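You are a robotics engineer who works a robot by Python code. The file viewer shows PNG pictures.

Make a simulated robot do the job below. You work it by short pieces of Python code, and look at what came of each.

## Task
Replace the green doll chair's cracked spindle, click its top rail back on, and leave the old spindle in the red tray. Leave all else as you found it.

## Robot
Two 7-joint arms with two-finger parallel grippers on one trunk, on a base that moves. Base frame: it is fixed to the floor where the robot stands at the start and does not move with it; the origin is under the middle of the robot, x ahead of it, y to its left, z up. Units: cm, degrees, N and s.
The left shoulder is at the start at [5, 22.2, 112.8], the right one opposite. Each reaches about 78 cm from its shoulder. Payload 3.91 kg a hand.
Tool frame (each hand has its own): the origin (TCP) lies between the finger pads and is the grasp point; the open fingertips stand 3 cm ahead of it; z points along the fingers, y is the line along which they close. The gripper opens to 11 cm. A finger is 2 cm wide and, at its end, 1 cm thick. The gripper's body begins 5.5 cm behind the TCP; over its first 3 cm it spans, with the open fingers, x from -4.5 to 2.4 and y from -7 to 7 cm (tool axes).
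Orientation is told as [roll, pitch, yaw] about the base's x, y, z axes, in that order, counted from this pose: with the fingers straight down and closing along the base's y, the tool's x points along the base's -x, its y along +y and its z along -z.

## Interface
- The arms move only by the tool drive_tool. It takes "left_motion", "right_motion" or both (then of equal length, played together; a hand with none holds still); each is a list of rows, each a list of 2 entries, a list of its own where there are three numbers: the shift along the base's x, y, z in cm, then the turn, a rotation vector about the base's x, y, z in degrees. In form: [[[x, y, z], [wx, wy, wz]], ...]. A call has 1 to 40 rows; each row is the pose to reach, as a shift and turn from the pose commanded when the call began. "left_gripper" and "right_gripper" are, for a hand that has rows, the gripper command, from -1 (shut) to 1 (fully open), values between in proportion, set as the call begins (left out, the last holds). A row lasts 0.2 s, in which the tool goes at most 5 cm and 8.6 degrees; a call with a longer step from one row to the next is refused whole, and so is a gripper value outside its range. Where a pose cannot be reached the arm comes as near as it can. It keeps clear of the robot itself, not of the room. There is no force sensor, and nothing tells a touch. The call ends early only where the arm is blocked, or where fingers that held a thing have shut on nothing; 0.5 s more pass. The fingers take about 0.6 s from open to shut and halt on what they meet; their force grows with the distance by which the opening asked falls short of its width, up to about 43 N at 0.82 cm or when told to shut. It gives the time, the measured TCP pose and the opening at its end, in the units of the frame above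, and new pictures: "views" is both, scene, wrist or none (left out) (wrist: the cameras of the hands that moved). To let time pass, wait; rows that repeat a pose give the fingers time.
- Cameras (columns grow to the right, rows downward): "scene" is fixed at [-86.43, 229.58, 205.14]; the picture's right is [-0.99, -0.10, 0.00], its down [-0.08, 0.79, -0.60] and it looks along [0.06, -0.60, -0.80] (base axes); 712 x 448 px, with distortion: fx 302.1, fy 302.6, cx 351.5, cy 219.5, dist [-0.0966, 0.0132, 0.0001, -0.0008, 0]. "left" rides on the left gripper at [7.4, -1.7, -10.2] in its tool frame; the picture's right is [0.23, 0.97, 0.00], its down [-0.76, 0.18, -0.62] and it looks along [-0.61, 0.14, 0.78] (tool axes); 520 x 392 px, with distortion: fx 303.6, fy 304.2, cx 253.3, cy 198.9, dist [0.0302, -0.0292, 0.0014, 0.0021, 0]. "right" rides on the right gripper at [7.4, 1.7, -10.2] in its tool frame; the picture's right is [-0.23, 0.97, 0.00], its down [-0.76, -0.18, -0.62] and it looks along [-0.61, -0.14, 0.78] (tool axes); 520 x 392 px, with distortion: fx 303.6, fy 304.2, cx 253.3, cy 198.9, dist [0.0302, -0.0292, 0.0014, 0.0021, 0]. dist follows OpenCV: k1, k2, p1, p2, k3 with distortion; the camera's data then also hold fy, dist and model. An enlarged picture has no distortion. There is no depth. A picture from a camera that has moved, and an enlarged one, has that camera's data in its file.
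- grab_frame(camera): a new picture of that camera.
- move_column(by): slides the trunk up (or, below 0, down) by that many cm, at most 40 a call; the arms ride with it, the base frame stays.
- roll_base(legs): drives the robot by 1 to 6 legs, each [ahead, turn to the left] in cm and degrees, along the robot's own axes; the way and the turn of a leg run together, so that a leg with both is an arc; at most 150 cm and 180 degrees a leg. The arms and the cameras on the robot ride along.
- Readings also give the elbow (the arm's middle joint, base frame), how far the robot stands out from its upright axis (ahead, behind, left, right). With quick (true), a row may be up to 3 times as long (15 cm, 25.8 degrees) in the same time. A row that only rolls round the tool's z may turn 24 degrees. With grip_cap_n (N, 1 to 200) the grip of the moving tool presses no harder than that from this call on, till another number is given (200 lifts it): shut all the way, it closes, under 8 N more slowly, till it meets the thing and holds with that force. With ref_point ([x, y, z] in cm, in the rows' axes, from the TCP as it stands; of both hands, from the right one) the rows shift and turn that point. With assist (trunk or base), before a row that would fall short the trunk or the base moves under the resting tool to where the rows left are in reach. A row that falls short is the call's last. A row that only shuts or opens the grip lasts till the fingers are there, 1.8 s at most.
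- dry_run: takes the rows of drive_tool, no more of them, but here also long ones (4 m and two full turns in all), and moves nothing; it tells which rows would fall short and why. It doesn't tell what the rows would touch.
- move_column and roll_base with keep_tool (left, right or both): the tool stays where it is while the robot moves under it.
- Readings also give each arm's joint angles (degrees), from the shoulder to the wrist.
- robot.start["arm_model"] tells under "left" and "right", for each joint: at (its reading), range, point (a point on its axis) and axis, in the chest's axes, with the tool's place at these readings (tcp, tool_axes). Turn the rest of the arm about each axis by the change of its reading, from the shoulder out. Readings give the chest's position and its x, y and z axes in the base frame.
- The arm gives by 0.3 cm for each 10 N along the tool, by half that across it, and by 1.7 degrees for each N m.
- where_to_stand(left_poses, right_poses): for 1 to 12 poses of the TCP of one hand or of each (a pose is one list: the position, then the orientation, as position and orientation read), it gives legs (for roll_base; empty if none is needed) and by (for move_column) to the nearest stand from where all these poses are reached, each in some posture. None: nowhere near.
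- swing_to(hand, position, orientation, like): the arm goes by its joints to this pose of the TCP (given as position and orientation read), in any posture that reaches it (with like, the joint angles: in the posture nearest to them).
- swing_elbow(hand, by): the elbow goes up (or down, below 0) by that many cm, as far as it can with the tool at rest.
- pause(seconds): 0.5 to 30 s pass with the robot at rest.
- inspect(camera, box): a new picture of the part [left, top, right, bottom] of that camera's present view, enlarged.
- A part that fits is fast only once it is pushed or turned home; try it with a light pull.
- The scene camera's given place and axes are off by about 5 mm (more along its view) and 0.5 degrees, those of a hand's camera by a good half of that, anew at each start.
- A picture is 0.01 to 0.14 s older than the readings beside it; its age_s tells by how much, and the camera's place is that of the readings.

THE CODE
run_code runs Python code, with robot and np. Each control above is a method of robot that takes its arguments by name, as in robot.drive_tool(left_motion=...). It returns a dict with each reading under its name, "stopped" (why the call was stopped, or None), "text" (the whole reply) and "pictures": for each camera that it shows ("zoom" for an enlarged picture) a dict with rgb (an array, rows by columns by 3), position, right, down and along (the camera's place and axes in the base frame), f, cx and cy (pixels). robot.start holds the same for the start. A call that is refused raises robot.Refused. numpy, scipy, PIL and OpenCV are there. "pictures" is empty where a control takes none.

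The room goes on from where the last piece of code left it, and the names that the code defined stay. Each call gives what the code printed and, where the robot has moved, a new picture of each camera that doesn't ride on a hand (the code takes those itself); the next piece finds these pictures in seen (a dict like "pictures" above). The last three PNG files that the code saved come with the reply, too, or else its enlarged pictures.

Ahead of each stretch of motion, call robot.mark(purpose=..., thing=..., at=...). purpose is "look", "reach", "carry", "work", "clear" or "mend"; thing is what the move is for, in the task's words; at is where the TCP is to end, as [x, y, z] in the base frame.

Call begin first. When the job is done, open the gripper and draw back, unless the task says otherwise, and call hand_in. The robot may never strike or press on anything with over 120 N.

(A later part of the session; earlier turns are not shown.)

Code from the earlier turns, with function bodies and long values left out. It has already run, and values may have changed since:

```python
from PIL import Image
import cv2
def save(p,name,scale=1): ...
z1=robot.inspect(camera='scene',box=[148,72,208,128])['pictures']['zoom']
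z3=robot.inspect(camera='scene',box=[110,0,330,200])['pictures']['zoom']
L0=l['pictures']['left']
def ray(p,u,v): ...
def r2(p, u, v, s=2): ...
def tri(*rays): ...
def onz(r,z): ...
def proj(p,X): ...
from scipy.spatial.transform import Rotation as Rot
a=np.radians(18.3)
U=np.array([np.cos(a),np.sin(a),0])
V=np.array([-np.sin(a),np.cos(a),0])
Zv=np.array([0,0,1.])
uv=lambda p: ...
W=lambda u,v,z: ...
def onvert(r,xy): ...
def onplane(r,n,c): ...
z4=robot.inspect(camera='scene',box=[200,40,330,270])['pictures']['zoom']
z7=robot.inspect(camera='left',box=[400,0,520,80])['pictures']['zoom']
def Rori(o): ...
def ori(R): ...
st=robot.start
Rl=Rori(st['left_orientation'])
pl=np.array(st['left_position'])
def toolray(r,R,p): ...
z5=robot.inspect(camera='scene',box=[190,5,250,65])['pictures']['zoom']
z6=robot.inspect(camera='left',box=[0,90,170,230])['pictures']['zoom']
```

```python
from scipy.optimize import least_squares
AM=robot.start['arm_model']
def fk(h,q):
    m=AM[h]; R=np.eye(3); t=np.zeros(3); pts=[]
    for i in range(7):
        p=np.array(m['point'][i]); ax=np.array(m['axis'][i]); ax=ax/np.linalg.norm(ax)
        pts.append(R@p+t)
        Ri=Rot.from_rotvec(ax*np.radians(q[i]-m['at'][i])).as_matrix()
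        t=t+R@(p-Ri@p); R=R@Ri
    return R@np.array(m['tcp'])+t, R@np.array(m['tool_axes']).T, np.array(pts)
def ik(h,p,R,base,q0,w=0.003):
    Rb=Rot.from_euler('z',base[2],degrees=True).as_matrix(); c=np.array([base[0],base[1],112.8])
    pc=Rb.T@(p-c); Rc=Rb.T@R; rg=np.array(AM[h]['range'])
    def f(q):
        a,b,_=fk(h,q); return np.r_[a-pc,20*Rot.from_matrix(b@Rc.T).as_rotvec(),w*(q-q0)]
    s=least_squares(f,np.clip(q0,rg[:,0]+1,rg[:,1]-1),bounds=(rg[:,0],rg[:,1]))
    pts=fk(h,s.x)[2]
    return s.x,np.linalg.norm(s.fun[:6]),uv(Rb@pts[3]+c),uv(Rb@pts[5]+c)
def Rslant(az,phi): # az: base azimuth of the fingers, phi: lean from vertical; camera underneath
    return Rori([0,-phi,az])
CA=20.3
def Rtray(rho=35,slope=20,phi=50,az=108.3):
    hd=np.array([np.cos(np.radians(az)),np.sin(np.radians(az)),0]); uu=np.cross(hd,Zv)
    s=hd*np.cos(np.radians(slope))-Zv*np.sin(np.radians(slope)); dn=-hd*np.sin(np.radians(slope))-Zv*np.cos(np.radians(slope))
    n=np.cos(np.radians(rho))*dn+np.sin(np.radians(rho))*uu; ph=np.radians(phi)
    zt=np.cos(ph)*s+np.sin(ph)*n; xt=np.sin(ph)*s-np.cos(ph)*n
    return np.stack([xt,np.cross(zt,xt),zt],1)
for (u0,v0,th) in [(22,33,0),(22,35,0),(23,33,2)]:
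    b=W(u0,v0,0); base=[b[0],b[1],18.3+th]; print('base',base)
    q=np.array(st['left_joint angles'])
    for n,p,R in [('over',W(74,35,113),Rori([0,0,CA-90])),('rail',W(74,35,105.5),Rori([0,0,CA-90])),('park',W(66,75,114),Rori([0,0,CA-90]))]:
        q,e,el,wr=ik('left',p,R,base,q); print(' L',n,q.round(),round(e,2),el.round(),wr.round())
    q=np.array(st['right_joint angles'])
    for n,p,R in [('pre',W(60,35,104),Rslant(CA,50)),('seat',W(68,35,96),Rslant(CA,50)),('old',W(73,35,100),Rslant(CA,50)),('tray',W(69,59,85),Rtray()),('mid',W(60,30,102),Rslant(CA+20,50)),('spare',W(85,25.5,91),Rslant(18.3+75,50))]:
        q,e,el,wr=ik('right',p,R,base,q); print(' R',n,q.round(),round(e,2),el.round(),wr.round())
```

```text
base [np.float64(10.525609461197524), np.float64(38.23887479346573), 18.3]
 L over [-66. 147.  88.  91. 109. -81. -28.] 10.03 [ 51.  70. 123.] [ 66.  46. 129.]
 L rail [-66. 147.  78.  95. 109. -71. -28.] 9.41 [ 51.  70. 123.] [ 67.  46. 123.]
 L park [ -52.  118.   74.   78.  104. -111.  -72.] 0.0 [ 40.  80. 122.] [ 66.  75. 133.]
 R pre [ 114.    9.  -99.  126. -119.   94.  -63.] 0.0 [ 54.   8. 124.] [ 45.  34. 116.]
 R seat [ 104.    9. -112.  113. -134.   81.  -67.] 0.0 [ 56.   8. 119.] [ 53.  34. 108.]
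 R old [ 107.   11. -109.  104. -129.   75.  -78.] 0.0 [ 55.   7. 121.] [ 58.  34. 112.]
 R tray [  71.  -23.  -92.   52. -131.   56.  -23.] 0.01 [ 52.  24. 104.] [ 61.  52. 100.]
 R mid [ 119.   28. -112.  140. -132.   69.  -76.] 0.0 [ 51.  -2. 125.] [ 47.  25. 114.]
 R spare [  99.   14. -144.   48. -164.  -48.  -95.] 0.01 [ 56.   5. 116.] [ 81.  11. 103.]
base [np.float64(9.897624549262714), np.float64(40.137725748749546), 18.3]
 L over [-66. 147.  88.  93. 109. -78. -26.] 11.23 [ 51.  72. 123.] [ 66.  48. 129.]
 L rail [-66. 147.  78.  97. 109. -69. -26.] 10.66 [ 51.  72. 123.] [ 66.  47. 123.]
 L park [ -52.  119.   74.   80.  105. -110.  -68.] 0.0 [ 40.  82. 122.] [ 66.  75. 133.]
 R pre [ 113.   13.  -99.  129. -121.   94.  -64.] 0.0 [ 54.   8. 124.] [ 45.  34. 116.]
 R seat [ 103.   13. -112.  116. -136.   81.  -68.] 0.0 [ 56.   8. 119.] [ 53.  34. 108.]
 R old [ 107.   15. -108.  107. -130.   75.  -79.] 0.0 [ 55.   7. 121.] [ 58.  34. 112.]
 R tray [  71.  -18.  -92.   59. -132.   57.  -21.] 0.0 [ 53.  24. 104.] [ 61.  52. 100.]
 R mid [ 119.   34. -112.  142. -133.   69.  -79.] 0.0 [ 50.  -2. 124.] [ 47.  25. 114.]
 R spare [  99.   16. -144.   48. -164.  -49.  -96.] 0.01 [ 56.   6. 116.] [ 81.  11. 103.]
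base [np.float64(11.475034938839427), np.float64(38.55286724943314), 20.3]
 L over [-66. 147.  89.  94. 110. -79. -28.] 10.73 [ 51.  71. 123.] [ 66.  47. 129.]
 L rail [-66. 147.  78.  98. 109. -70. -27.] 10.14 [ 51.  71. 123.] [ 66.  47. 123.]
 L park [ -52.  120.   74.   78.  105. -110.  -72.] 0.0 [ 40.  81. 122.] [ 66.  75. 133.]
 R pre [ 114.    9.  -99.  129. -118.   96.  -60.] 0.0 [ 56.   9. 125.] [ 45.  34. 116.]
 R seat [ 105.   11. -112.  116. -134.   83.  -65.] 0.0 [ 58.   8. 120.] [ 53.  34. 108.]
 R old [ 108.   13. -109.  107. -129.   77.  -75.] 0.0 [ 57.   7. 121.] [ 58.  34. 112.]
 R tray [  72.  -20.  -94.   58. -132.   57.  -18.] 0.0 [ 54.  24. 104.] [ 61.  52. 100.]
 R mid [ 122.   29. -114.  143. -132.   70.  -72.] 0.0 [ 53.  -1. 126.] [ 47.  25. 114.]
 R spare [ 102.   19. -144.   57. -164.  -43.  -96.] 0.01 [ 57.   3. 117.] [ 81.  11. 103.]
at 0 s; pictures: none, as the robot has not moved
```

```python
b=W(22,34,0); base=[b[0],b[1],18.3]
rng=np.random.default_rng(0); rg=np.array(AM['left']['range'])
sol=[]
for i in range(25):
    q0=rng.uniform(rg[:,0],rg[:,1])
    q,e,el,wr=ik('left',W(72,38,116),Rori([0,0,CA-90]),base,q0,w=1e-4)
    if e<0.05: sol.append((q,el))
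for q,el in sorted(sol,key=lambda s:s[0][0]): print(q.round(),el.round())
from scipy.spatial.transform import Slerp
q=np.array([114,9,-99,126,-119,94,-63.])
keys=[(W(60,35,104),Rslant(CA,50)),(W(66,18,100),Rslant(CA+40,50)),(W(82,16,95),Rslant(93.3,50)),(W(85,25.5,91),Rslant(93.3,50))]
for (p0,Ra),(p1,Rb) in zip(keys,keys[1:]):
    sl=Slerp([0,1],Rot.from_matrix([Ra,Rb]))
    for t in np.linspace(0,1,6)[1:]:
        q,e,el,wr=ik('right',p0+(p1-p0)*t,sl(t).as_matrix(),base,q); print(q.round(),round(e,2),el.round(),wr.round())
```

```text
[ 108.    7.  -74.   57.   96. -115.  -34.] [ 55.  58. 123.]
[ 108.    7.  -74.   57.   96. -115.  -34.] [ 55.  58. 123.]
[108.   7. -74.  57. -84. 115. 146.] [ 55.  58. 123.]
[ 141.   -6. -147.   57.  -16.   87.  123.] [ 47.  52. 135.]
[ 141.   -6. -147.   57.  -16.   87.  123.] [ 47.  52. 135.]
[ 113.   23. -103.  134. -126.   84.  -72.] 0.0 [ 53.   2. 124.] [ 47.  29. 115.]
[ 113.   36. -107.  138. -132.   72.  -84.] 0.0 [ 50.  -4. 122.] [ 49.  24. 115.]
[ 113.   49. -112.  139. -134.   58.  -99.] 0.0 [ 47.  -9. 120.] [ 51.  18. 114.]
[ 115.   60. -117.  136. -128.   44. -118.] 0.0 [ 42. -13. 119.] [ 53.  13. 113.]
[ 117.   67. -121.  130. -112.   33. -147.] 0.0 [ 39. -15. 118.] [ 55.   8. 112.]
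[ 116.   63. -124.  119.  -91.   26. -172.] 0.04 [ 41. -14. 118.] [ 60.   7. 111.]
[ 124.   53. -139.  114.  -90.   13. -172.] 2.56 [ 43. -11. 122.] [ 62.   7. 110.]
[ 125.   45. -147.  109.  -91.    2. -172.] 4.99 [ 46.  -9. 124.] [ 64.   7. 108.]
[ 115.   37. -147.   79. -164.  -38. -101.] 1.76 [ 50.  -5. 122.] [ 73.   2. 107.]
[ 108.   29. -147.   60. -164.  -53. -102.] 1.05 [ 53.  -2. 119.] [ 78.   2. 106.]
[ 107.   27. -147.   59. -164.  -51. -100.] 0.54 [ 53.  -1. 119.] [ 79.   4. 106.]
[ 106.   23. -147.   57. -164.  -50.  -99.] 0.06 [ 54.   1. 119.] [ 79.   6. 106.]
[ 104.   21. -146.   55. -163.  -49.  -98.] 0.0 [ 55.   2. 118.] [ 80.   8. 105.]
[ 102.   18. -146.   52. -163.  -49.  -97.] 0.0 [ 55.   4. 117.] [ 81.  10. 104.]
[  99.   14. -145.   48. -162.  -49.  -96.] 0.0 [ 56.   5. 116.] [ 81.  11. 103.]
at 0 s; pictures: none, as the robot has not moved
```

```python
def follow(h,keys,q,base,n=4):
    for (p0,Ra),(p1,Rb) in zip(keys,keys[1:]):
        sl=Slerp([0,1],Rot.from_matrix([Ra,Rb]))
        for t in np.linspace(0,1,n+1)[1:]:
            q,e,el,wr=ik(h,p0+(p1-p0)*t,sl(t).as_matrix(),base,q); print('  ',q.round(),round(e,2),el.round(),wr.round())
    return q
for az,ph in [(45,45),(55,45),(50,40)]:
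    print(az,ph)
    follow('right',[(W(60,35,104),Rslant(CA,45)),(W(72,17,102),Rslant(18.3+az*.7,ph)),(W(84.5,25.5,91),Rslant(18.3+az,ph))],np.array([90,9,-79,126,-119,94,-63.]),base,3)
```

```text
45 45
   [  96.   32.  -87.  130. -127.   89.  -94.] 0.0 [ 53.  -3. 116.] [ 51.  26. 117.]
   [  94.   50.  -87.  128. -123.   70. -117.] 0.0 [ 48. -10. 114.] [ 56.  18. 116.]
   [  91.   60.  -86.  118. -110.   54. -148.] 0.0 [ 43. -13. 113.] [ 61.  10. 115.]
   [  87.   52.  -88.  106. -110.   48. -155.] 0.0 [ 47. -10. 112.] [ 65.  12. 112.]
   [  83.   42.  -89.   92. -105.   42. -166.] 0.0 [ 50.  -7. 110.] [ 70.  14. 108.]
   [  93.   30. -112.   78.  -90.   26. -172.] 0.97 [ 54.  -2. 113.] [ 74.  17. 104.]
55 45
   [  96.   34.  -87.  131. -127.   87.  -96.] 0.0 [ 53.  -3. 116.] [ 51.  26. 117.]
   [  93.   52.  -86.  127. -121.   66. -124.] 0.0 [ 47. -10. 114.] [ 56.  17. 116.]
   [  89.   61.  -84.  115. -102.   52. -160.] 0.0 [ 43. -13. 113.] [ 61.   9. 115.]
   [  85.   52.  -85.  103.  -99.   47. -171.] 0.0 [ 47. -11. 111.] [ 67.  10. 112.]
   [ 101.   40. -114.   92.  -90.   27. -172.] 1.51 [ 51.  -6. 116.] [ 70.  14. 108.]
   [  98.   29. -121.   81.  -90.   18. -172.] 3.65 [ 54.  -1. 116.] [ 73.  17. 104.]
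50 40
   [  96.   33.  -86.  130. -125.   88.  -96.] 0.0 [ 53.  -3. 116.] [ 51.  26. 117.]
   [  93.   49.  -85.  126. -118.   70. -123.] 0.0 [ 48. -10. 114.] [ 56.  18. 117.]
   [  90.   58.  -83.  114. -102.   60. -156.] 0.0 [ 44. -13. 113.] [ 62.  10. 117.]
   [  86.   50.  -84.  102. -102.   54. -164.] 0.0 [ 48. -10. 111.] [ 67.  12. 113.]
   [  97.   39. -106.   89.  -90.   38. -172.] 0.47 [ 51.  -6. 115.] [ 71.  14. 109.]
   [  95.   29. -114.   78.  -90.   29. -172.] 2.61 [ 54.  -1. 115.] [ 74.  18. 105.]
at 0 s; pictures: none, as the robot has not moved
```

```python
for (u0,v0,th) in [(22,34,0),(21,31,0),(20,30,5)]:
  b=W(u0,v0,0); base=[b[0],b[1],18.3+th]; print('stand',u0,v0,th)
  for az,ph in [(45,40),(50,45)]:
    print(az,ph)
    for j3 in (-80,-60,-40):
        q,e,el,wr=ik('right',W(84.5,25.5,91.5),Rslant(18.3+az,ph),base,np.array([-j3,25,j3,75,-105,50,-150.]),w=np.array([1,1,10,1,1,1,1])*1e-3); print('  ',q.round(),round(e,2),el.round(),wr.round())
  q,e,el,wr=ik('right',W(69,59,85),Rtray(),base,np.array([71,-20,-92,55,-131,56,-23.])); print(' tray',q.round(),round(e,2),el.round(),wr.round())
  q,e,el,wr=ik('left',W(74,35,112),Rori([0,0,CA-90]),base,np.array([108,7,-74,57,96,-105,-34.])); print(' rail',q.round(),round(e,2),el.round(),wr.round())
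```

```text
stand 22 34 0
45 40
   [  92.   29. -107.   77.  -91.   34. -172.] 1.29 [ 54.  -1. 113.] [ 75.  18. 106.]
   [  92.   29. -106.   77.  -92.   35. -172.] 1.29 [ 54.  -1. 113.] [ 75.  18. 106.]
   [  91.   30. -105.   77.  -93.   36. -172.] 1.29 [ 54.  -1. 113.] [ 75.  18. 106.]
50 45
   [  95.   30. -114.   80.  -91.   24. -172.] 2.34 [ 54.  -2. 114.] [ 73.  17. 105.]
   [  95.   31. -114.   80.  -91.   24. -172.] 2.34 [ 54.  -2. 114.] [ 73.  17. 105.]
   [  94.   31. -113.   80.  -92.   24. -172.] 2.34 [ 54.  -2. 114.] [ 73.  17. 105.]
 tray [  71.  -21.  -92.   56. -132.   56.  -22.] 0.0 [ 53.  24. 104.] [ 61.  52. 100.]
 rail [ 106.    1.  -78.   50.   95. -109.  -36.] 0.0 [ 56.  55. 121.] [ 74.  35. 131.]
stand 21 31 0
45 40
   [  91.   24. -105.   71.  -91.   36. -172.] 1.19 [ 54.  -1. 113.] [ 75.  18. 106.]
   [  90.   24. -104.   71.  -92.   36. -172.] 1.19 [ 54.  -2. 112.] [ 75.  18. 106.]
   [  90.   24. -103.   71.  -93.   37. -172.] 1.2 [ 54.  -2. 112.] [ 75.  18. 106.]
50 45
   [  93.   26. -112.   75.  -91.   25. -172.] 2.21 [ 54.  -2. 114.] [ 74.  17. 105.]
   [  93.   26. -111.   75.  -91.   26. -172.] 2.21 [ 54.  -2. 113.] [ 74.  17. 105.]
   [  92.   26. -110.   75.  -92.   26. -172.] 2.21 [ 54.  -2. 113.] [ 74.  17. 105.]
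 tray [  70.  -23.  -90.   51. -133.   53.  -25.] 1.77 [ 51.  22. 104.] [ 60.  49. 100.]
 rail [ 106.    5.  -79.   52.   95. -110.  -39.] 0.0 [ 55.  54. 121.] [ 74.  35. 131.]
stand 20 30 5
45 40
   [  90.   29. -104.   73.  -92.   37. -172.] 0.75 [ 55.  -2. 112.] [ 75.  17. 106.]
   [  89.   30. -102.   73.  -93.   38. -172.] 0.76 [ 55.  -2. 112.] [ 75.  17. 106.]
   [  88.   30. -100.   73.  -94.   39. -172.] 0.77 [ 55.  -2. 112.] [ 75.  17. 106.]
50 45
   [  93.   31. -111.   77.  -91.   26. -172.] 1.78 [ 54.  -3. 114.] [ 74.  16. 105.]
   [  93.   31. -110.   77.  -92.   27. -172.] 1.78 [ 54.  -3. 113.] [ 74.  16. 105.]
   [  92.   31. -109.   77.  -92.   27. -172.] 1.78 [ 54.  -3. 113.] [ 74.  16. 105.]
 tray [  71.  -23.  -90.   45. -130.   53.  -25.] 0.61 [ 51.  24. 104.] [ 60.  51. 100.]
 rail [ 107.   -5.  -79.   36.   93. -109.  -49.] 0.0 [ 51.  50. 122.] [ 74.  35. 131.]
at 0 s; pictures: none, as the robot has not moved
```

```python
def endpose(legs,s=(0,0,0)):
    x,y,h=s[0],s[1],np.radians(s[2])
    for d,t in legs:
        t=np.radians(t)
        c=d*np.sinc(t/2/np.pi); x+=c*np.cos(h+t/2); y+=c*np.sin(h+t/2); h+=t
    return np.array([x,y,np.degrees(h)])
def P6(p,R): return [float(x) for x in np.r_[p,ori(R)]]
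for uu in (75,85,95,105):
    r_=robot.where_to_stand(left_poses=[P6(W(uu,50,105),Rori([0,0,18]))],right_poses=[P6(W(uu,5,105),Rori([0,0,18]))])
    if r_['legs'] is not None:
        e=endpose(r_['legs']); print(uu,uv(e),r_['by'])
    else: print(uu,None)
r_=robot.where_to_stand(left_poses=[P6(W(74,35,112),Rori([0,0,CA-90]))],right_poses=[P6(W(84.5,25.5,91.5),Rslant(18.3+35,42)),P6(W(69,59,85),Rtray())])
print(r_['text']); 
if r_['legs'] is not None: print(uv(endpose(r_['legs'])))
print(onplane(toolray(r2(L0,55,405),Rl,pl),[1,0,0],2.4))
z5=robot.inspect(camera='scene',box=[245,55,315,125])['pictures']['zoom']
im=cv2.resize(z5['rgb'].copy(),None,fx=2,fy=2,interpolation=cv2.INTER_CUBIC)
for rr in (10,15,20):
    pts=proj(z5,[[rr*np.cos(t),rr*np.sin(t),80] for t in np.linspace(0,6.283,60)])*2+.5
    cv2.polylines(im,[pts.round().astype(np.int32)],True,(255,0,0),1)
Image.fromarray(im).save('z.png')
```

```text
75 [26.02 30.9  15.  ] 0.0
85 None
95 None
105 None
legs: [[0.0, 80.5], [45.62, 0.0], [0.0, -65.5]]
by: 10.0
[21.28 40.35 15.  ]
[ 2.4  -5.33 -5.25]
at 0 s; pictures: scene, z.png
```

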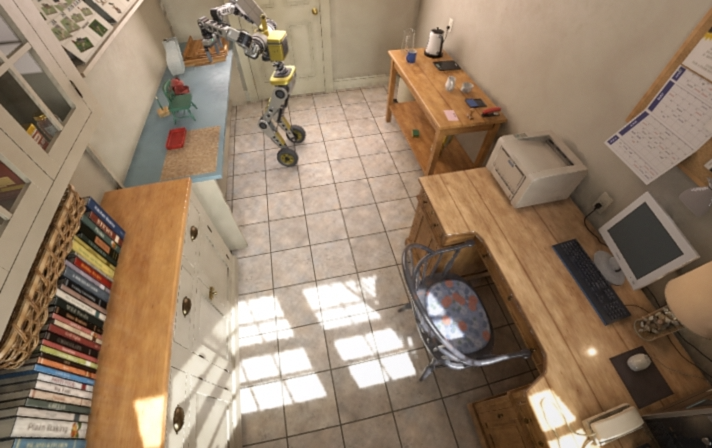

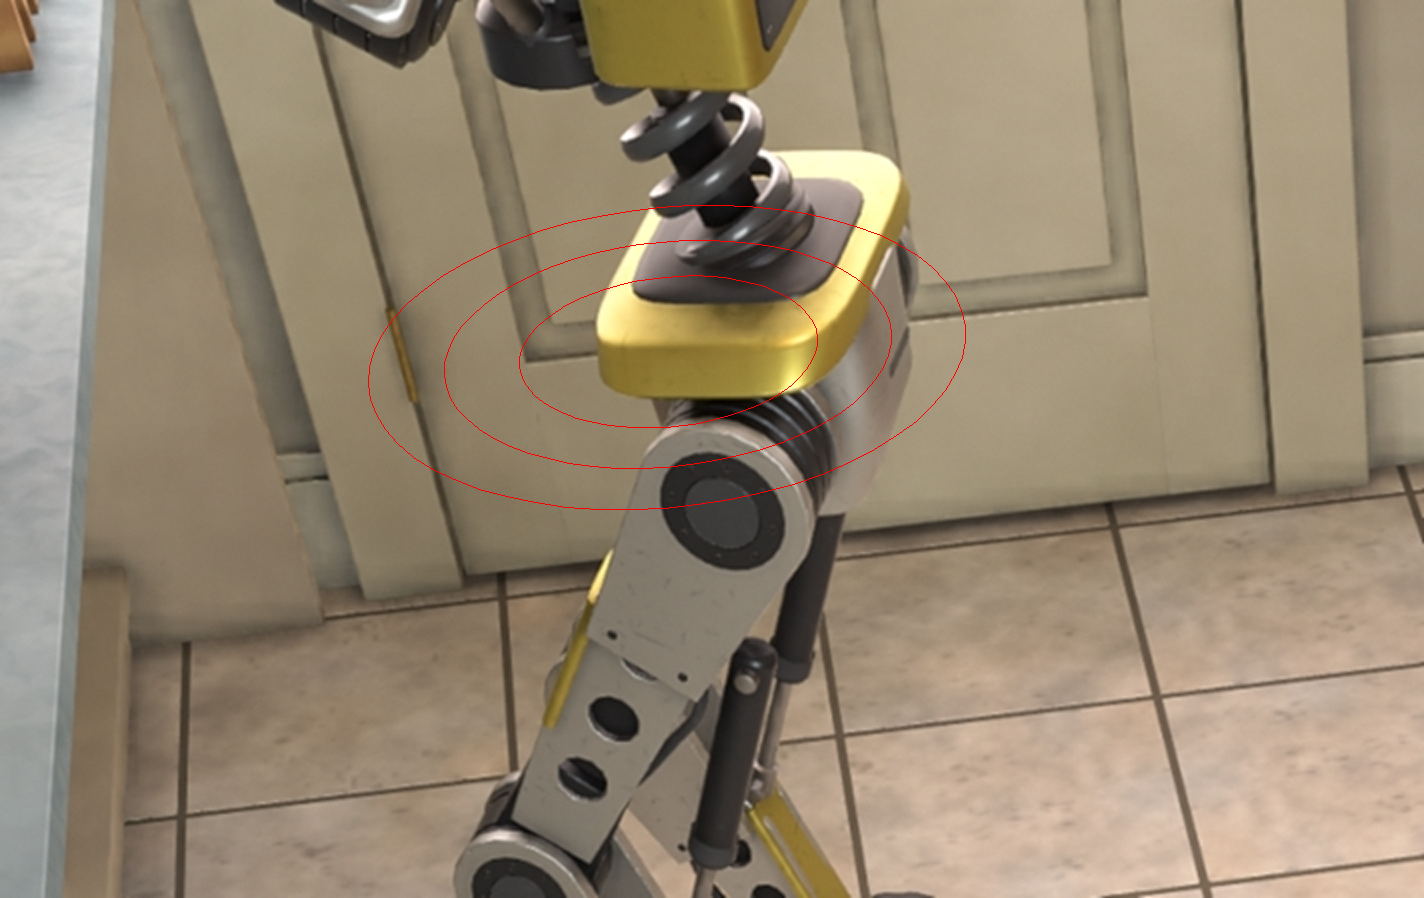

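```python
for (u0,v0,th) in [(22,33,3),(21,34,6),(22,36,0)]:
  b=W(u0,v0,0); base=[b[0],b[1],18.3+th]; print('stand',u0,v0,th)
  for az,ph in [(32,42),(36,42),(36,35)]:
        q,e,el,wr=ik('right',W(84.5,26,91.5),Rslant(18.3+az,ph),base,np.array([80,25,-85,75,-105,50,-150.])); print('  ',az,ph,q.round(),round(e,2),el.round(),wr.round())
  q,e,el,wr=ik('right',W(69,58.5,85),Rtray(42,25,42),base,np.array([71,-20,-92,55,-131,56,-23.])); print(' tray',q.round(),round(e,2),el.round(),wr.round())
  q,e,el,wr=ik('left',W(74,35,113),Rori([0,0,CA-90]),base,np.array([108,7,-84,57,96,-105,-34.])); print(' rail',q.round(),round(e,2),el.round(),wr.round())
b=W(22,34,0); goal=np.array([b[0],b[1],21.3])
s=least_squares(lambda x:endpose([[0,x[0]],[x[1],0],[22,21.3-x[0]]])[:2]-goal[:2],[90,20]); print(s.x)
s2=least_squares(lambda x:endpose([[4,x[0]],[x[1],0],[12,21.3-x[0]]])[:2]-goal[:2],[90,20]); print(s2.x)
```

```text
stand 22 33 3
   32 42 [  80.   33.  -88.   82. -116.   46. -152.] 0.0 [ 55.  -2. 108.] [ 74.  19. 106.]
   36 42 [  80.   33.  -88.   81. -111.   45. -159.] 0.0 [ 54.  -2. 108.] [ 74.  19. 106.]
   36 35 [  82.   30.  -88.   76. -106.   52. -164.] 0.0 [ 55.  -1. 109.] [ 76.  20. 107.]
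 tray [  71.  -14.  -93.   63. -135.   52.  -23.] 0.0 [ 54.  22. 104.] [ 60.  50. 100.]
 rail [ 109.   -3.  -82.   44.   99. -108.  -41.] 0.0 [ 54.  54. 123.] [ 74.  35. 132.]
stand 21 34 6
   32 42 [  80.   38.  -88.   83. -115.   46. -153.] 0.0 [ 54.  -2. 108.] [ 74.  19. 106.]
   36 42 [  79.   39.  -87.   82. -110.   44. -161.] 0.0 [ 54.  -2. 108.] [ 74.  19. 106.]
   36 35 [  82.   35.  -87.   77. -105.   52. -165.] 0.0 [ 55.  -0. 109.] [ 76.  20. 107.]
 tray [  72.   -8.  -93.   67. -136.   53.  -22.] 0.0 [ 55.  22. 104.] [ 60.  50. 100.]
 rail [ 110.  -15.  -83.   25.   97. -108.  -51.] 0.01 [ 51.  50. 123.] [ 74.  35. 132.]
stand 22 36 0
   32 42 [  80.   32.  -88.   79. -112.   45. -158.] 0.0 [ 53.  -0. 108.] [ 74.  19. 106.]
   36 42 [  79.   33.  -87.   78. -107.   44. -166.] 0.0 [ 53.  -1. 108.] [ 74.  19. 106.]
   36 35 [  81.   29.  -87.   73. -103.   52. -170.] 0.0 [ 54.   1. 109.] [ 76.  20. 107.]
 tray [  71.  -12.  -94.   68. -135.   52.  -24.] 0.0 [ 54.  22. 103.] [ 60.  50. 100.]
 rail [ 109.   -3.  -82.   44.   99. -108.  -38.] 0.0 [ 55.  55. 123.] [ 74.  35. 132.]
[92.66 21.93]
[87.84 27.46]
at 0 s; pictures: none, as the robot has not moved
```

```python
b=W(22.5,32.5,0); goal=np.array([b[0],b[1],19.3])
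s=least_squares(lambda x:endpose([[0,x[0]],[x[1],0],[16,19.3-x[0]]])[:2]-goal[:2],[90,20]).x
legs=[[0,float(s[0])],[float(s[1]),0],[16,float(19.3-s[0])]]; print(legs)
robot.mark(purpose='reach',thing='green doll chair',at=[float(x) for x in W(56,37.4,113.2)])
st=robot.roll_base(legs=legs); print(st['text'])
print(uv(st['chest position']))
L1=robot.grab_frame(camera='left')['pictures']['left']; R1=robot.grab_frame(camera='right')['pictures']['right']
save(L1,'l.png',2); save(R1,'r.png',2)
```

```text
[[0, 85.69356301612349], [25.99980357393186, 0], [16, -66.3935630161235]]
time: 8.7
left_position: [20.47, 83.12, 118.84]
left_orientation: [0.0, 0.0, 20.3]
left_grip_width: 10.96
left_joint angles: [27.6, 128.3, -0.5, 111.6, 134.2, -102.8, 17.0]
left_elbow: [-7.09, 80.21, 130.25]
right_position: [40.72, 53.71, 113.19]
right_orientation: [0.0, 0.0, 20.3]
right_grip_width: 10.97
right_joint angles: [116.3, 7.0, -81.5, 91.4, -63.1, 100.0, -91.1]
right_elbow: [48.34, 26.46, 126.25]
trunk travel left (down, up): [-37.0, 11.2]
robot x, y, heading: [10.7, 37.77, 20.5]
stands out: [39.2, 29.3, 52.6, 29.3]
chest position: [10.44, 37.96, 112.92]
chest axes: [[0.9374, 0.3482, -0.0001], [-0.3482, 0.9374, 0.0001], [0.0001, 0.0, 1.0]]
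[ 21.83  32.76 112.92]
at 9 s; pictures: scene, l.png, r.png
```

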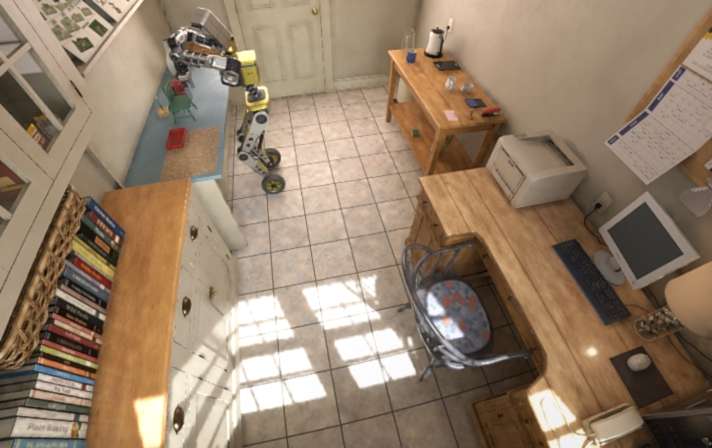

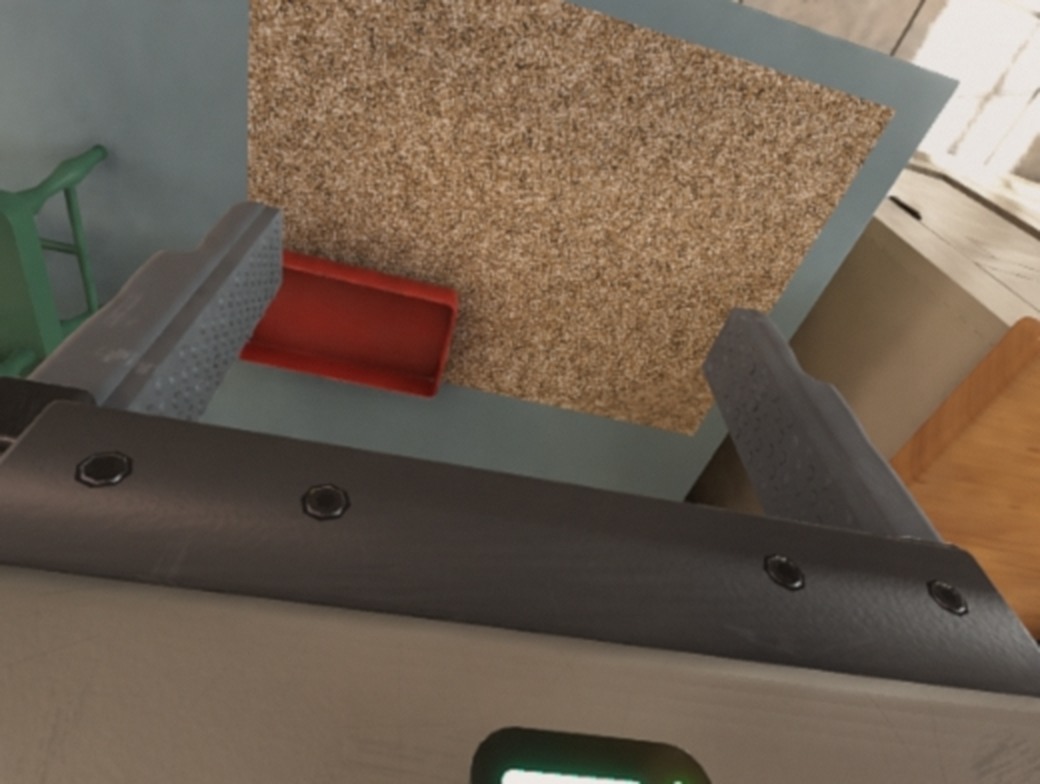

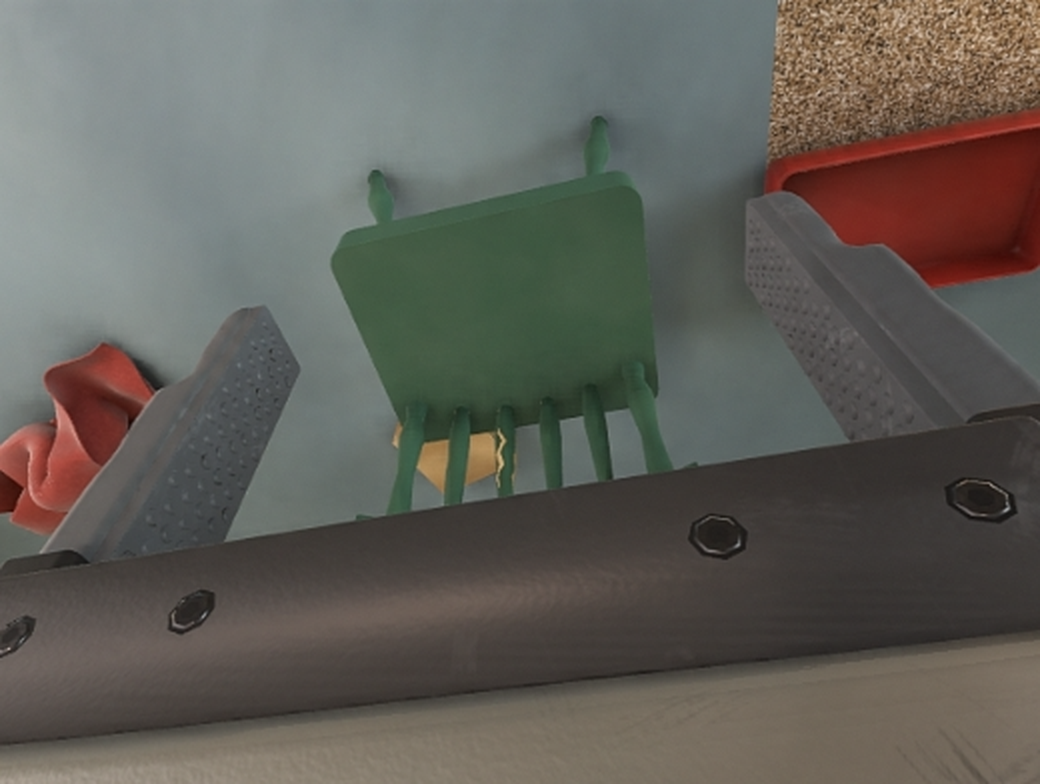

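```python
def zoom(cam,box,name=None,s=2):
    p=robot.inspect(camera=cam,box=[int(round(x)) for x in box])['pictures']['zoom']
    if name: save(p,name,s)
    return p
def grab(cam,name=None,s=2):
    p=robot.grab_frame(camera=cam)['pictures'][cam]
    if name: save(p,name,s)
    return p
st1=st
R1z=zoom('right',[185,150,355,275],'z.png')
R1f=zoom('right',[90,135,177,200],'z2.png'); R1g=zoom('right',[350,85,437,150],'z3.png')
L1f=zoom('left',[90,90,177,155]); L1g=zoom('left',[330,140,417,205])
base=[10.44,37.96,20.35]
qa=np.array(st['left_joint angles'])
qb,e,el,wr=ik('left',W(71,44,117),Rori([0,0,CA-90]),base,np.array([118,7,-95,57,110,-105,-44.])); print(qb,e,el)
Rb=Rot.from_euler('z',base[2],degrees=True).as_matrix(); c=np.array([base[0],base[1],112.85])
for t in np.linspace(0,1,11):
    p,R,pts=fk('left',qa+(qb-qa)*t); print(uv(Rb@p+c),ori(Rb@R).round(),uv(Rb@pts[3]+c))
```

```text
[ 119.38   17.09  -93.5    63.9   113.46 -106.73  -40.62] 0.0006488544728345336 [ 51.13  62.89 126.94]
[ 45.65  72.49 118.89] [-0. -0. 20.] [ 18.43  78.26 130.11]
[ 46.89  75.14 116.97] [-12.  -5.  18.] [ 18.7   81.54 124.67]
[ 49.27  76.26 114.42] [-21. -10.  13.] [ 20.86  83.76 119.49]
[ 52.72  75.59 111.95] [-29. -14.   7.] [ 24.65  84.85 115.21]
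[ 56.83  73.1  110.17] [-33. -19.  -1.] [ 29.65  84.75 112.36]
[ 61.    69.06 109.39] [-34. -22. -11.] [ 35.24  83.47 111.24]
[ 64.65  63.94 109.65] [-31. -24. -24.] [ 40.76  81.07 111.95]
[ 67.45  58.35 110.72] [-24. -23. -37.] [ 45.56  77.65 114.33]
[ 69.32  52.88 112.37] [-16. -19. -50.] [ 49.1   73.35 118.  ]
[ 70.42  48.01 114.45] [ -8. -11. -62.] [ 51.    68.36 122.42]
[ 71.    44.   117.05] [ -0.   0. -70.] [ 51.13  62.89 126.99]
at 9 s; pictures: z.png, z2.png, z3.png
```

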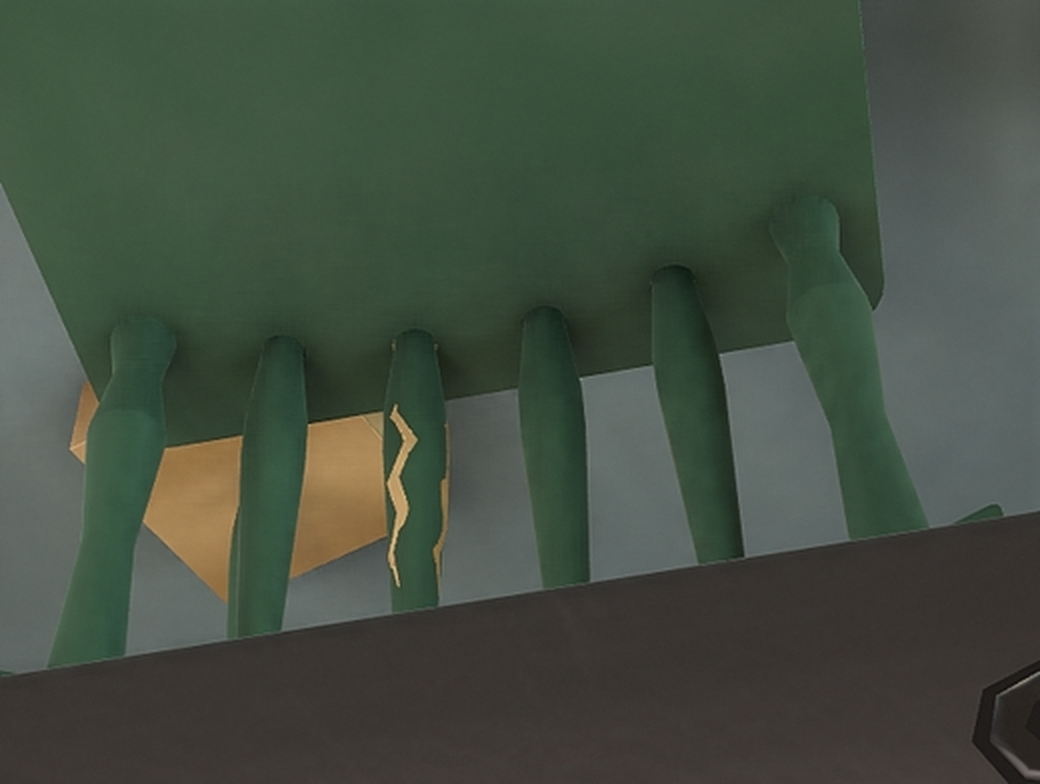

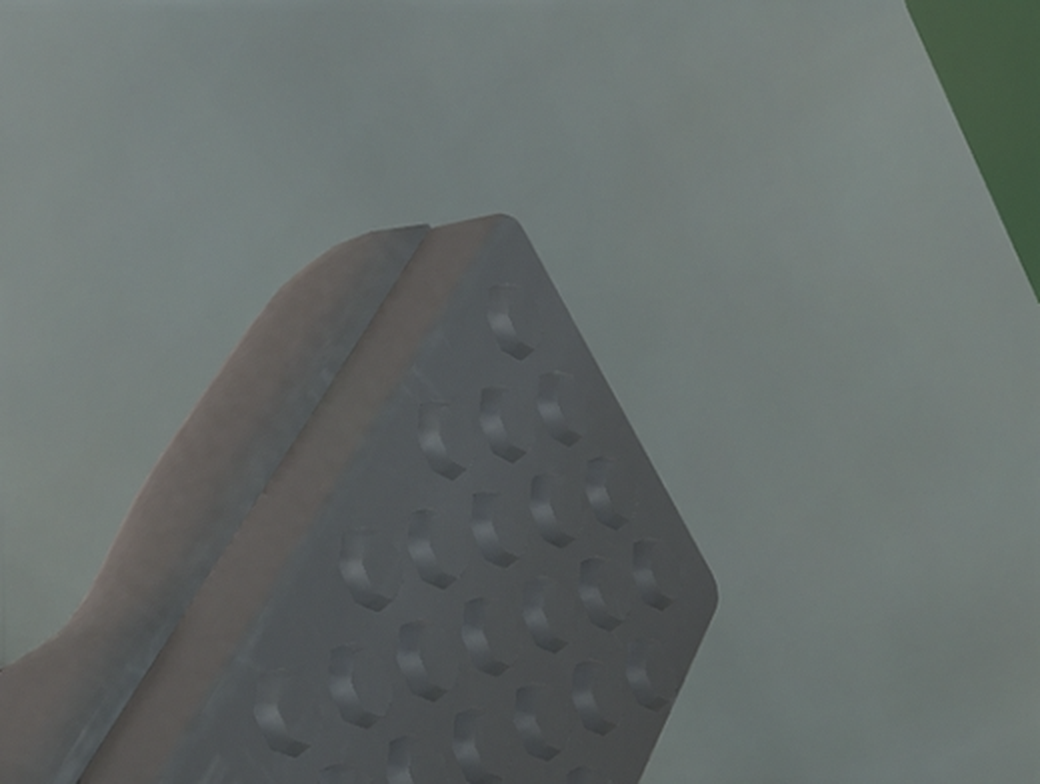

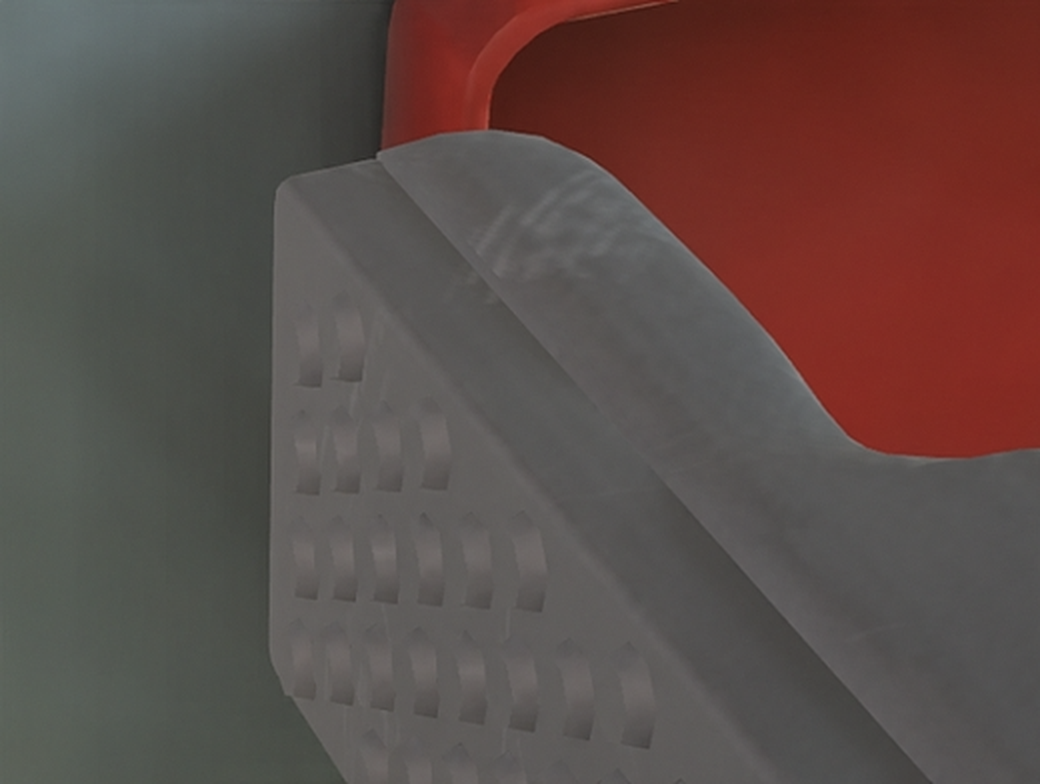

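```python
from scipy.interpolate import CubicSpline, PchipInterpolator
def meas(s,h): return np.array(s[h+'_position'],float),Rori(s[h+'_orientation'])
cmd={h:meas(st,h) for h in ('left','right')}
def path(h,keys,vmax=3.5,wmax=6.5,n=None):
    p0,R0_=cmd[h]
    X=np.array([np.zeros(6)]+[np.r_[p-p0,Rot.from_matrix(R@R0_.T).as_rotvec(degrees=True)] for p,R in keys])
    d=np.diff(X,axis=0); seg=np.maximum(np.maximum(np.linalg.norm(d[:,:3],axis=1)/vmax,np.linalg.norm(d[:,3:],axis=1)/wmax),1e-3)
    T=np.r_[0,np.cumsum(seg)]; f=PchipInterpolator(T,X)
    m=n or max(2,int(np.ceil(T[-1]))+2)
    while True:
        w=np.minimum(1,np.minimum(np.arange(m)+.7,m-np.arange(m)-.3)/2.5); Y=f(np.cumsum(w)/w.sum()*T[-1])
        dd=np.diff(np.r_[np.zeros((1,6)),Y],axis=0)
        if n or (np.linalg.norm(dd[:,:3],axis=1).max()<4.9 and np.linalg.norm(dd[:,3:],axis=1).max()<8.4): break
        m+=1
    return [[[float(x) for x in y[:3]],[float(x) for x in y[3:]]] for y in Y]
def gval(w): return float(np.clip(w/11*2-1,-1,1))
LOG=[]
def report(s):
    print('t',s['time'],'stopped',s['stopped'])
    for h in ('left','right'):
        p,R=meas(s,h); print(h,'uvz',uv(p),'ori',s[h+'_orientation'],'err',uv(p-cmd[h][0]),'grip',s[h+'_grip_width'],s[h+'_joint angles'])
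def go(left=None,right=None,lg=None,rg=None,vmax=3.5,wmax=6.5,dry=False,**kw):
    global st
    K={h:k for h,k in (('left',left),('right',right)) if k is not None}
    n=max(len(path(h,k,vmax,wmax)) for h,k in K.items())
    args={h+'_motion':path(h,k,vmax,wmax,n) for h,k in K.items()}
    if dry: print(n,robot.dry_run(**args)['text']); return
    if lg is not None: args['left_gripper']=gval(lg)
    if rg is not None: args['right_gripper']=gval(rg)
    st=robot.drive_tool(**args,**kw)
    for h,k in K.items(): cmd[h]=(np.array(k[-1][0],float),k[-1][1])
    if st['stopped']: print(st['text'])
    LOG.append((dict(cmd),st)); report(st); return st
def grip(h,w,**kw):
    global st
    st=robot.drive_tool(**{h+'_motion':[[[0,0,0],[0,0,0]]],h+'_gripper':gval(w)},**kw)
    LOG.append((dict(cmd),st)); report(st)
def mark(purpose,thing,p): robot.mark(purpose=purpose,thing=thing,at=[float(x) for x in p])
k=[(W(58,34.5,107),Rslant(CA,45))]
mark('reach','green doll chair seat',k[-1][0])
go(right=k)
p=W(72,40,117); mark('reach','top rail',p)
qb,e,el,wr=ik('left',p,Rori([0,0,CA-90]),base,qb); print(qb,e)
st=robot.swing_to(hand='left',position=[float(x) for x in p],orientation=[0,0,CA-90],like=[float(x) for x in qb]); cmd['left']=(p,Rori([0,0,CA-90])); report(st)
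st2=st; L2=grab('left','l.png'); R2=grab('right','r.png')
```

```text
t 10.8 stopped None
left uvz [ 45.53  72.49 118.84] ori [0.0, 0.0, 20.3] err [0. 0. 0.] grip 10.96 [27.6, 128.3, -0.5, 111.6, 134.2, -102.8, 17.0]
right uvz [ 58.08  34.55 107.07] ori [0.4, -45.1, 20.2] err [0.08 0.05 0.07] grip 10.97 [121.9, 11.8, -96.3, 126.8, -105.8, 90.4, -64.3]
[ 118.77    9.06  -93.53   55.61  113.37 -106.63  -40.93] 0.0007170108641484726
t 15.3 stopped None
left uvz [ 71.95  39.92 117.11] ori [0.1, -0.1, -69.5] err [-0.05 -0.08  0.11] grip 10.96 [120.6, 8.6, -97.4, 55.2, 116.7, -105.0, -41.8]
right uvz [ 58.06  34.6  107.06] ori [0.3, -44.8, 20.2] err [0.06 0.1  0.06] grip 10.97 [122.1, 11.7, -96.4, 126.7, -105.5, 90.2, -64.3]
at 15 s; pictures: scene, l.png, r.png
```

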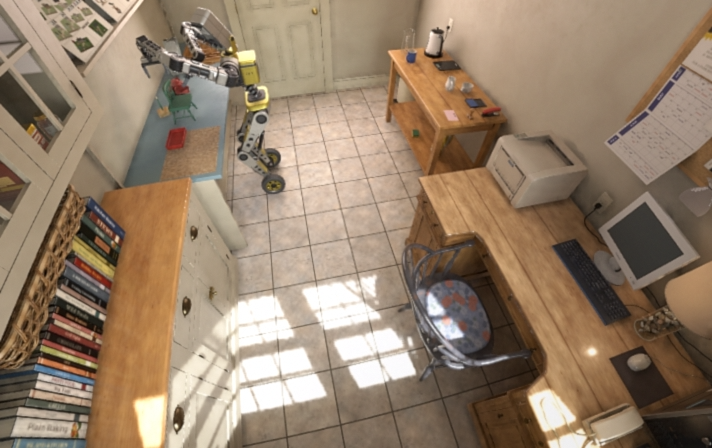

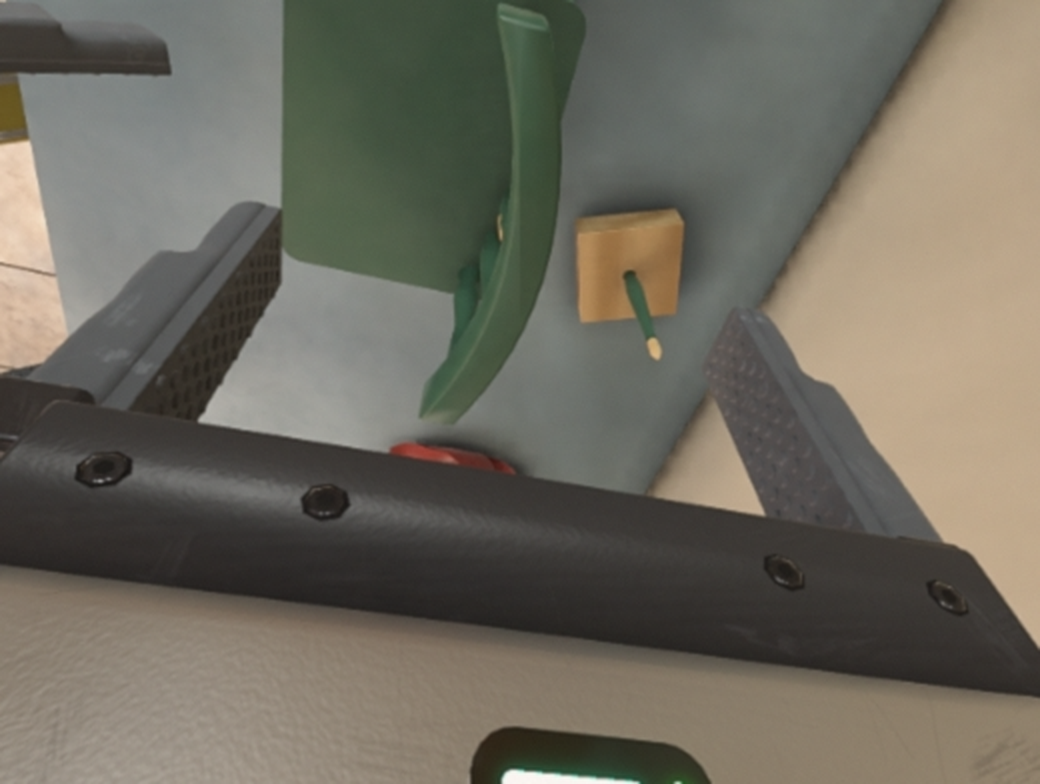

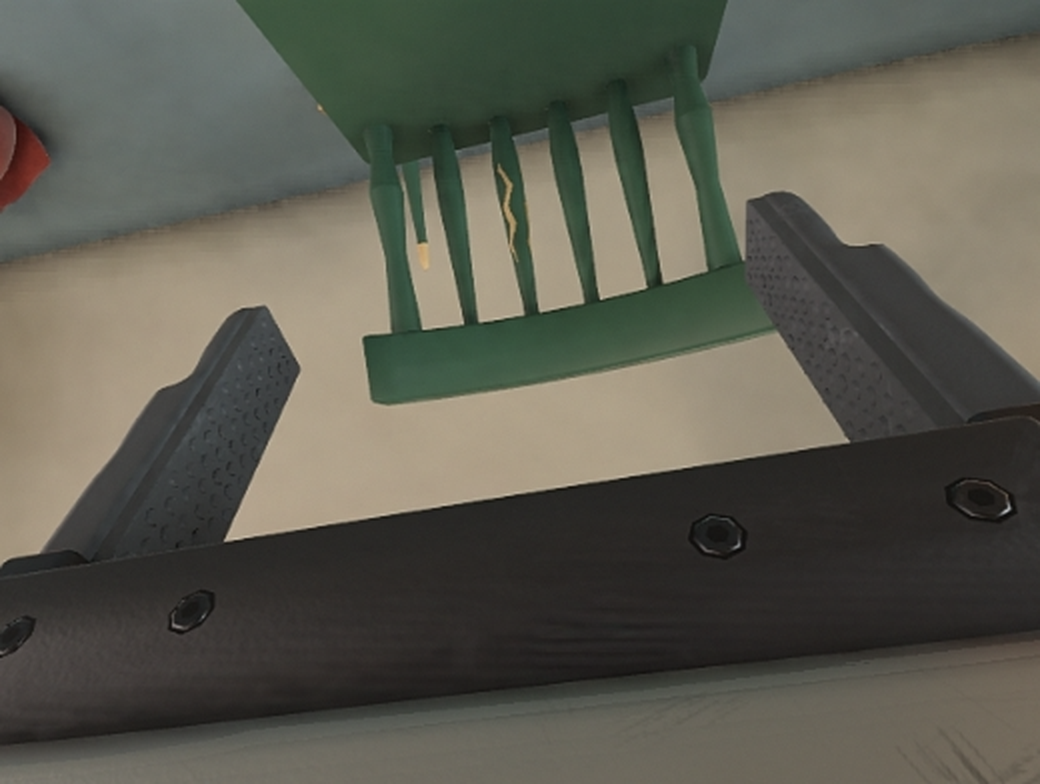

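```python
R2z=zoom('right',[170,15,390,210],'z.png')
L2z=zoom('left',[195,0,355,220],'z2.png')
L2s=zoom('left',[270,98,360,185],'z3.png')
S2z=zoom('scene',[130,35,210,125])
for p in (R2z,L2z): print({k:v for k,v in p.items() if k!='rgb'})
```

```text
{'position': array([ 32.01,  48.3 , 109.17]), 'right': array([-0.19,  0.97,  0.16]), 'down': array([ 0.16, -0.14,  0.98]), 'along': array([ 0.97,  0.21, -0.13]), 'f': 613.0, 'cx': 207.0, 'cy': 369.1, 'age_s': 0.024}
{'position': array([ 51.62,  66.83, 127.3 ]), 'right': array([0.83, 0.55, 0.  ]), 'down': array([ 0.43, -0.65,  0.62]), 'along': array([ 0.35, -0.52, -0.78]), 'f': 543.6, 'cx': 221.5, 'cy': 353.9, 'age_s': 0.043}
at 15 s; pictures: z.png, z2.png, z3.png
```

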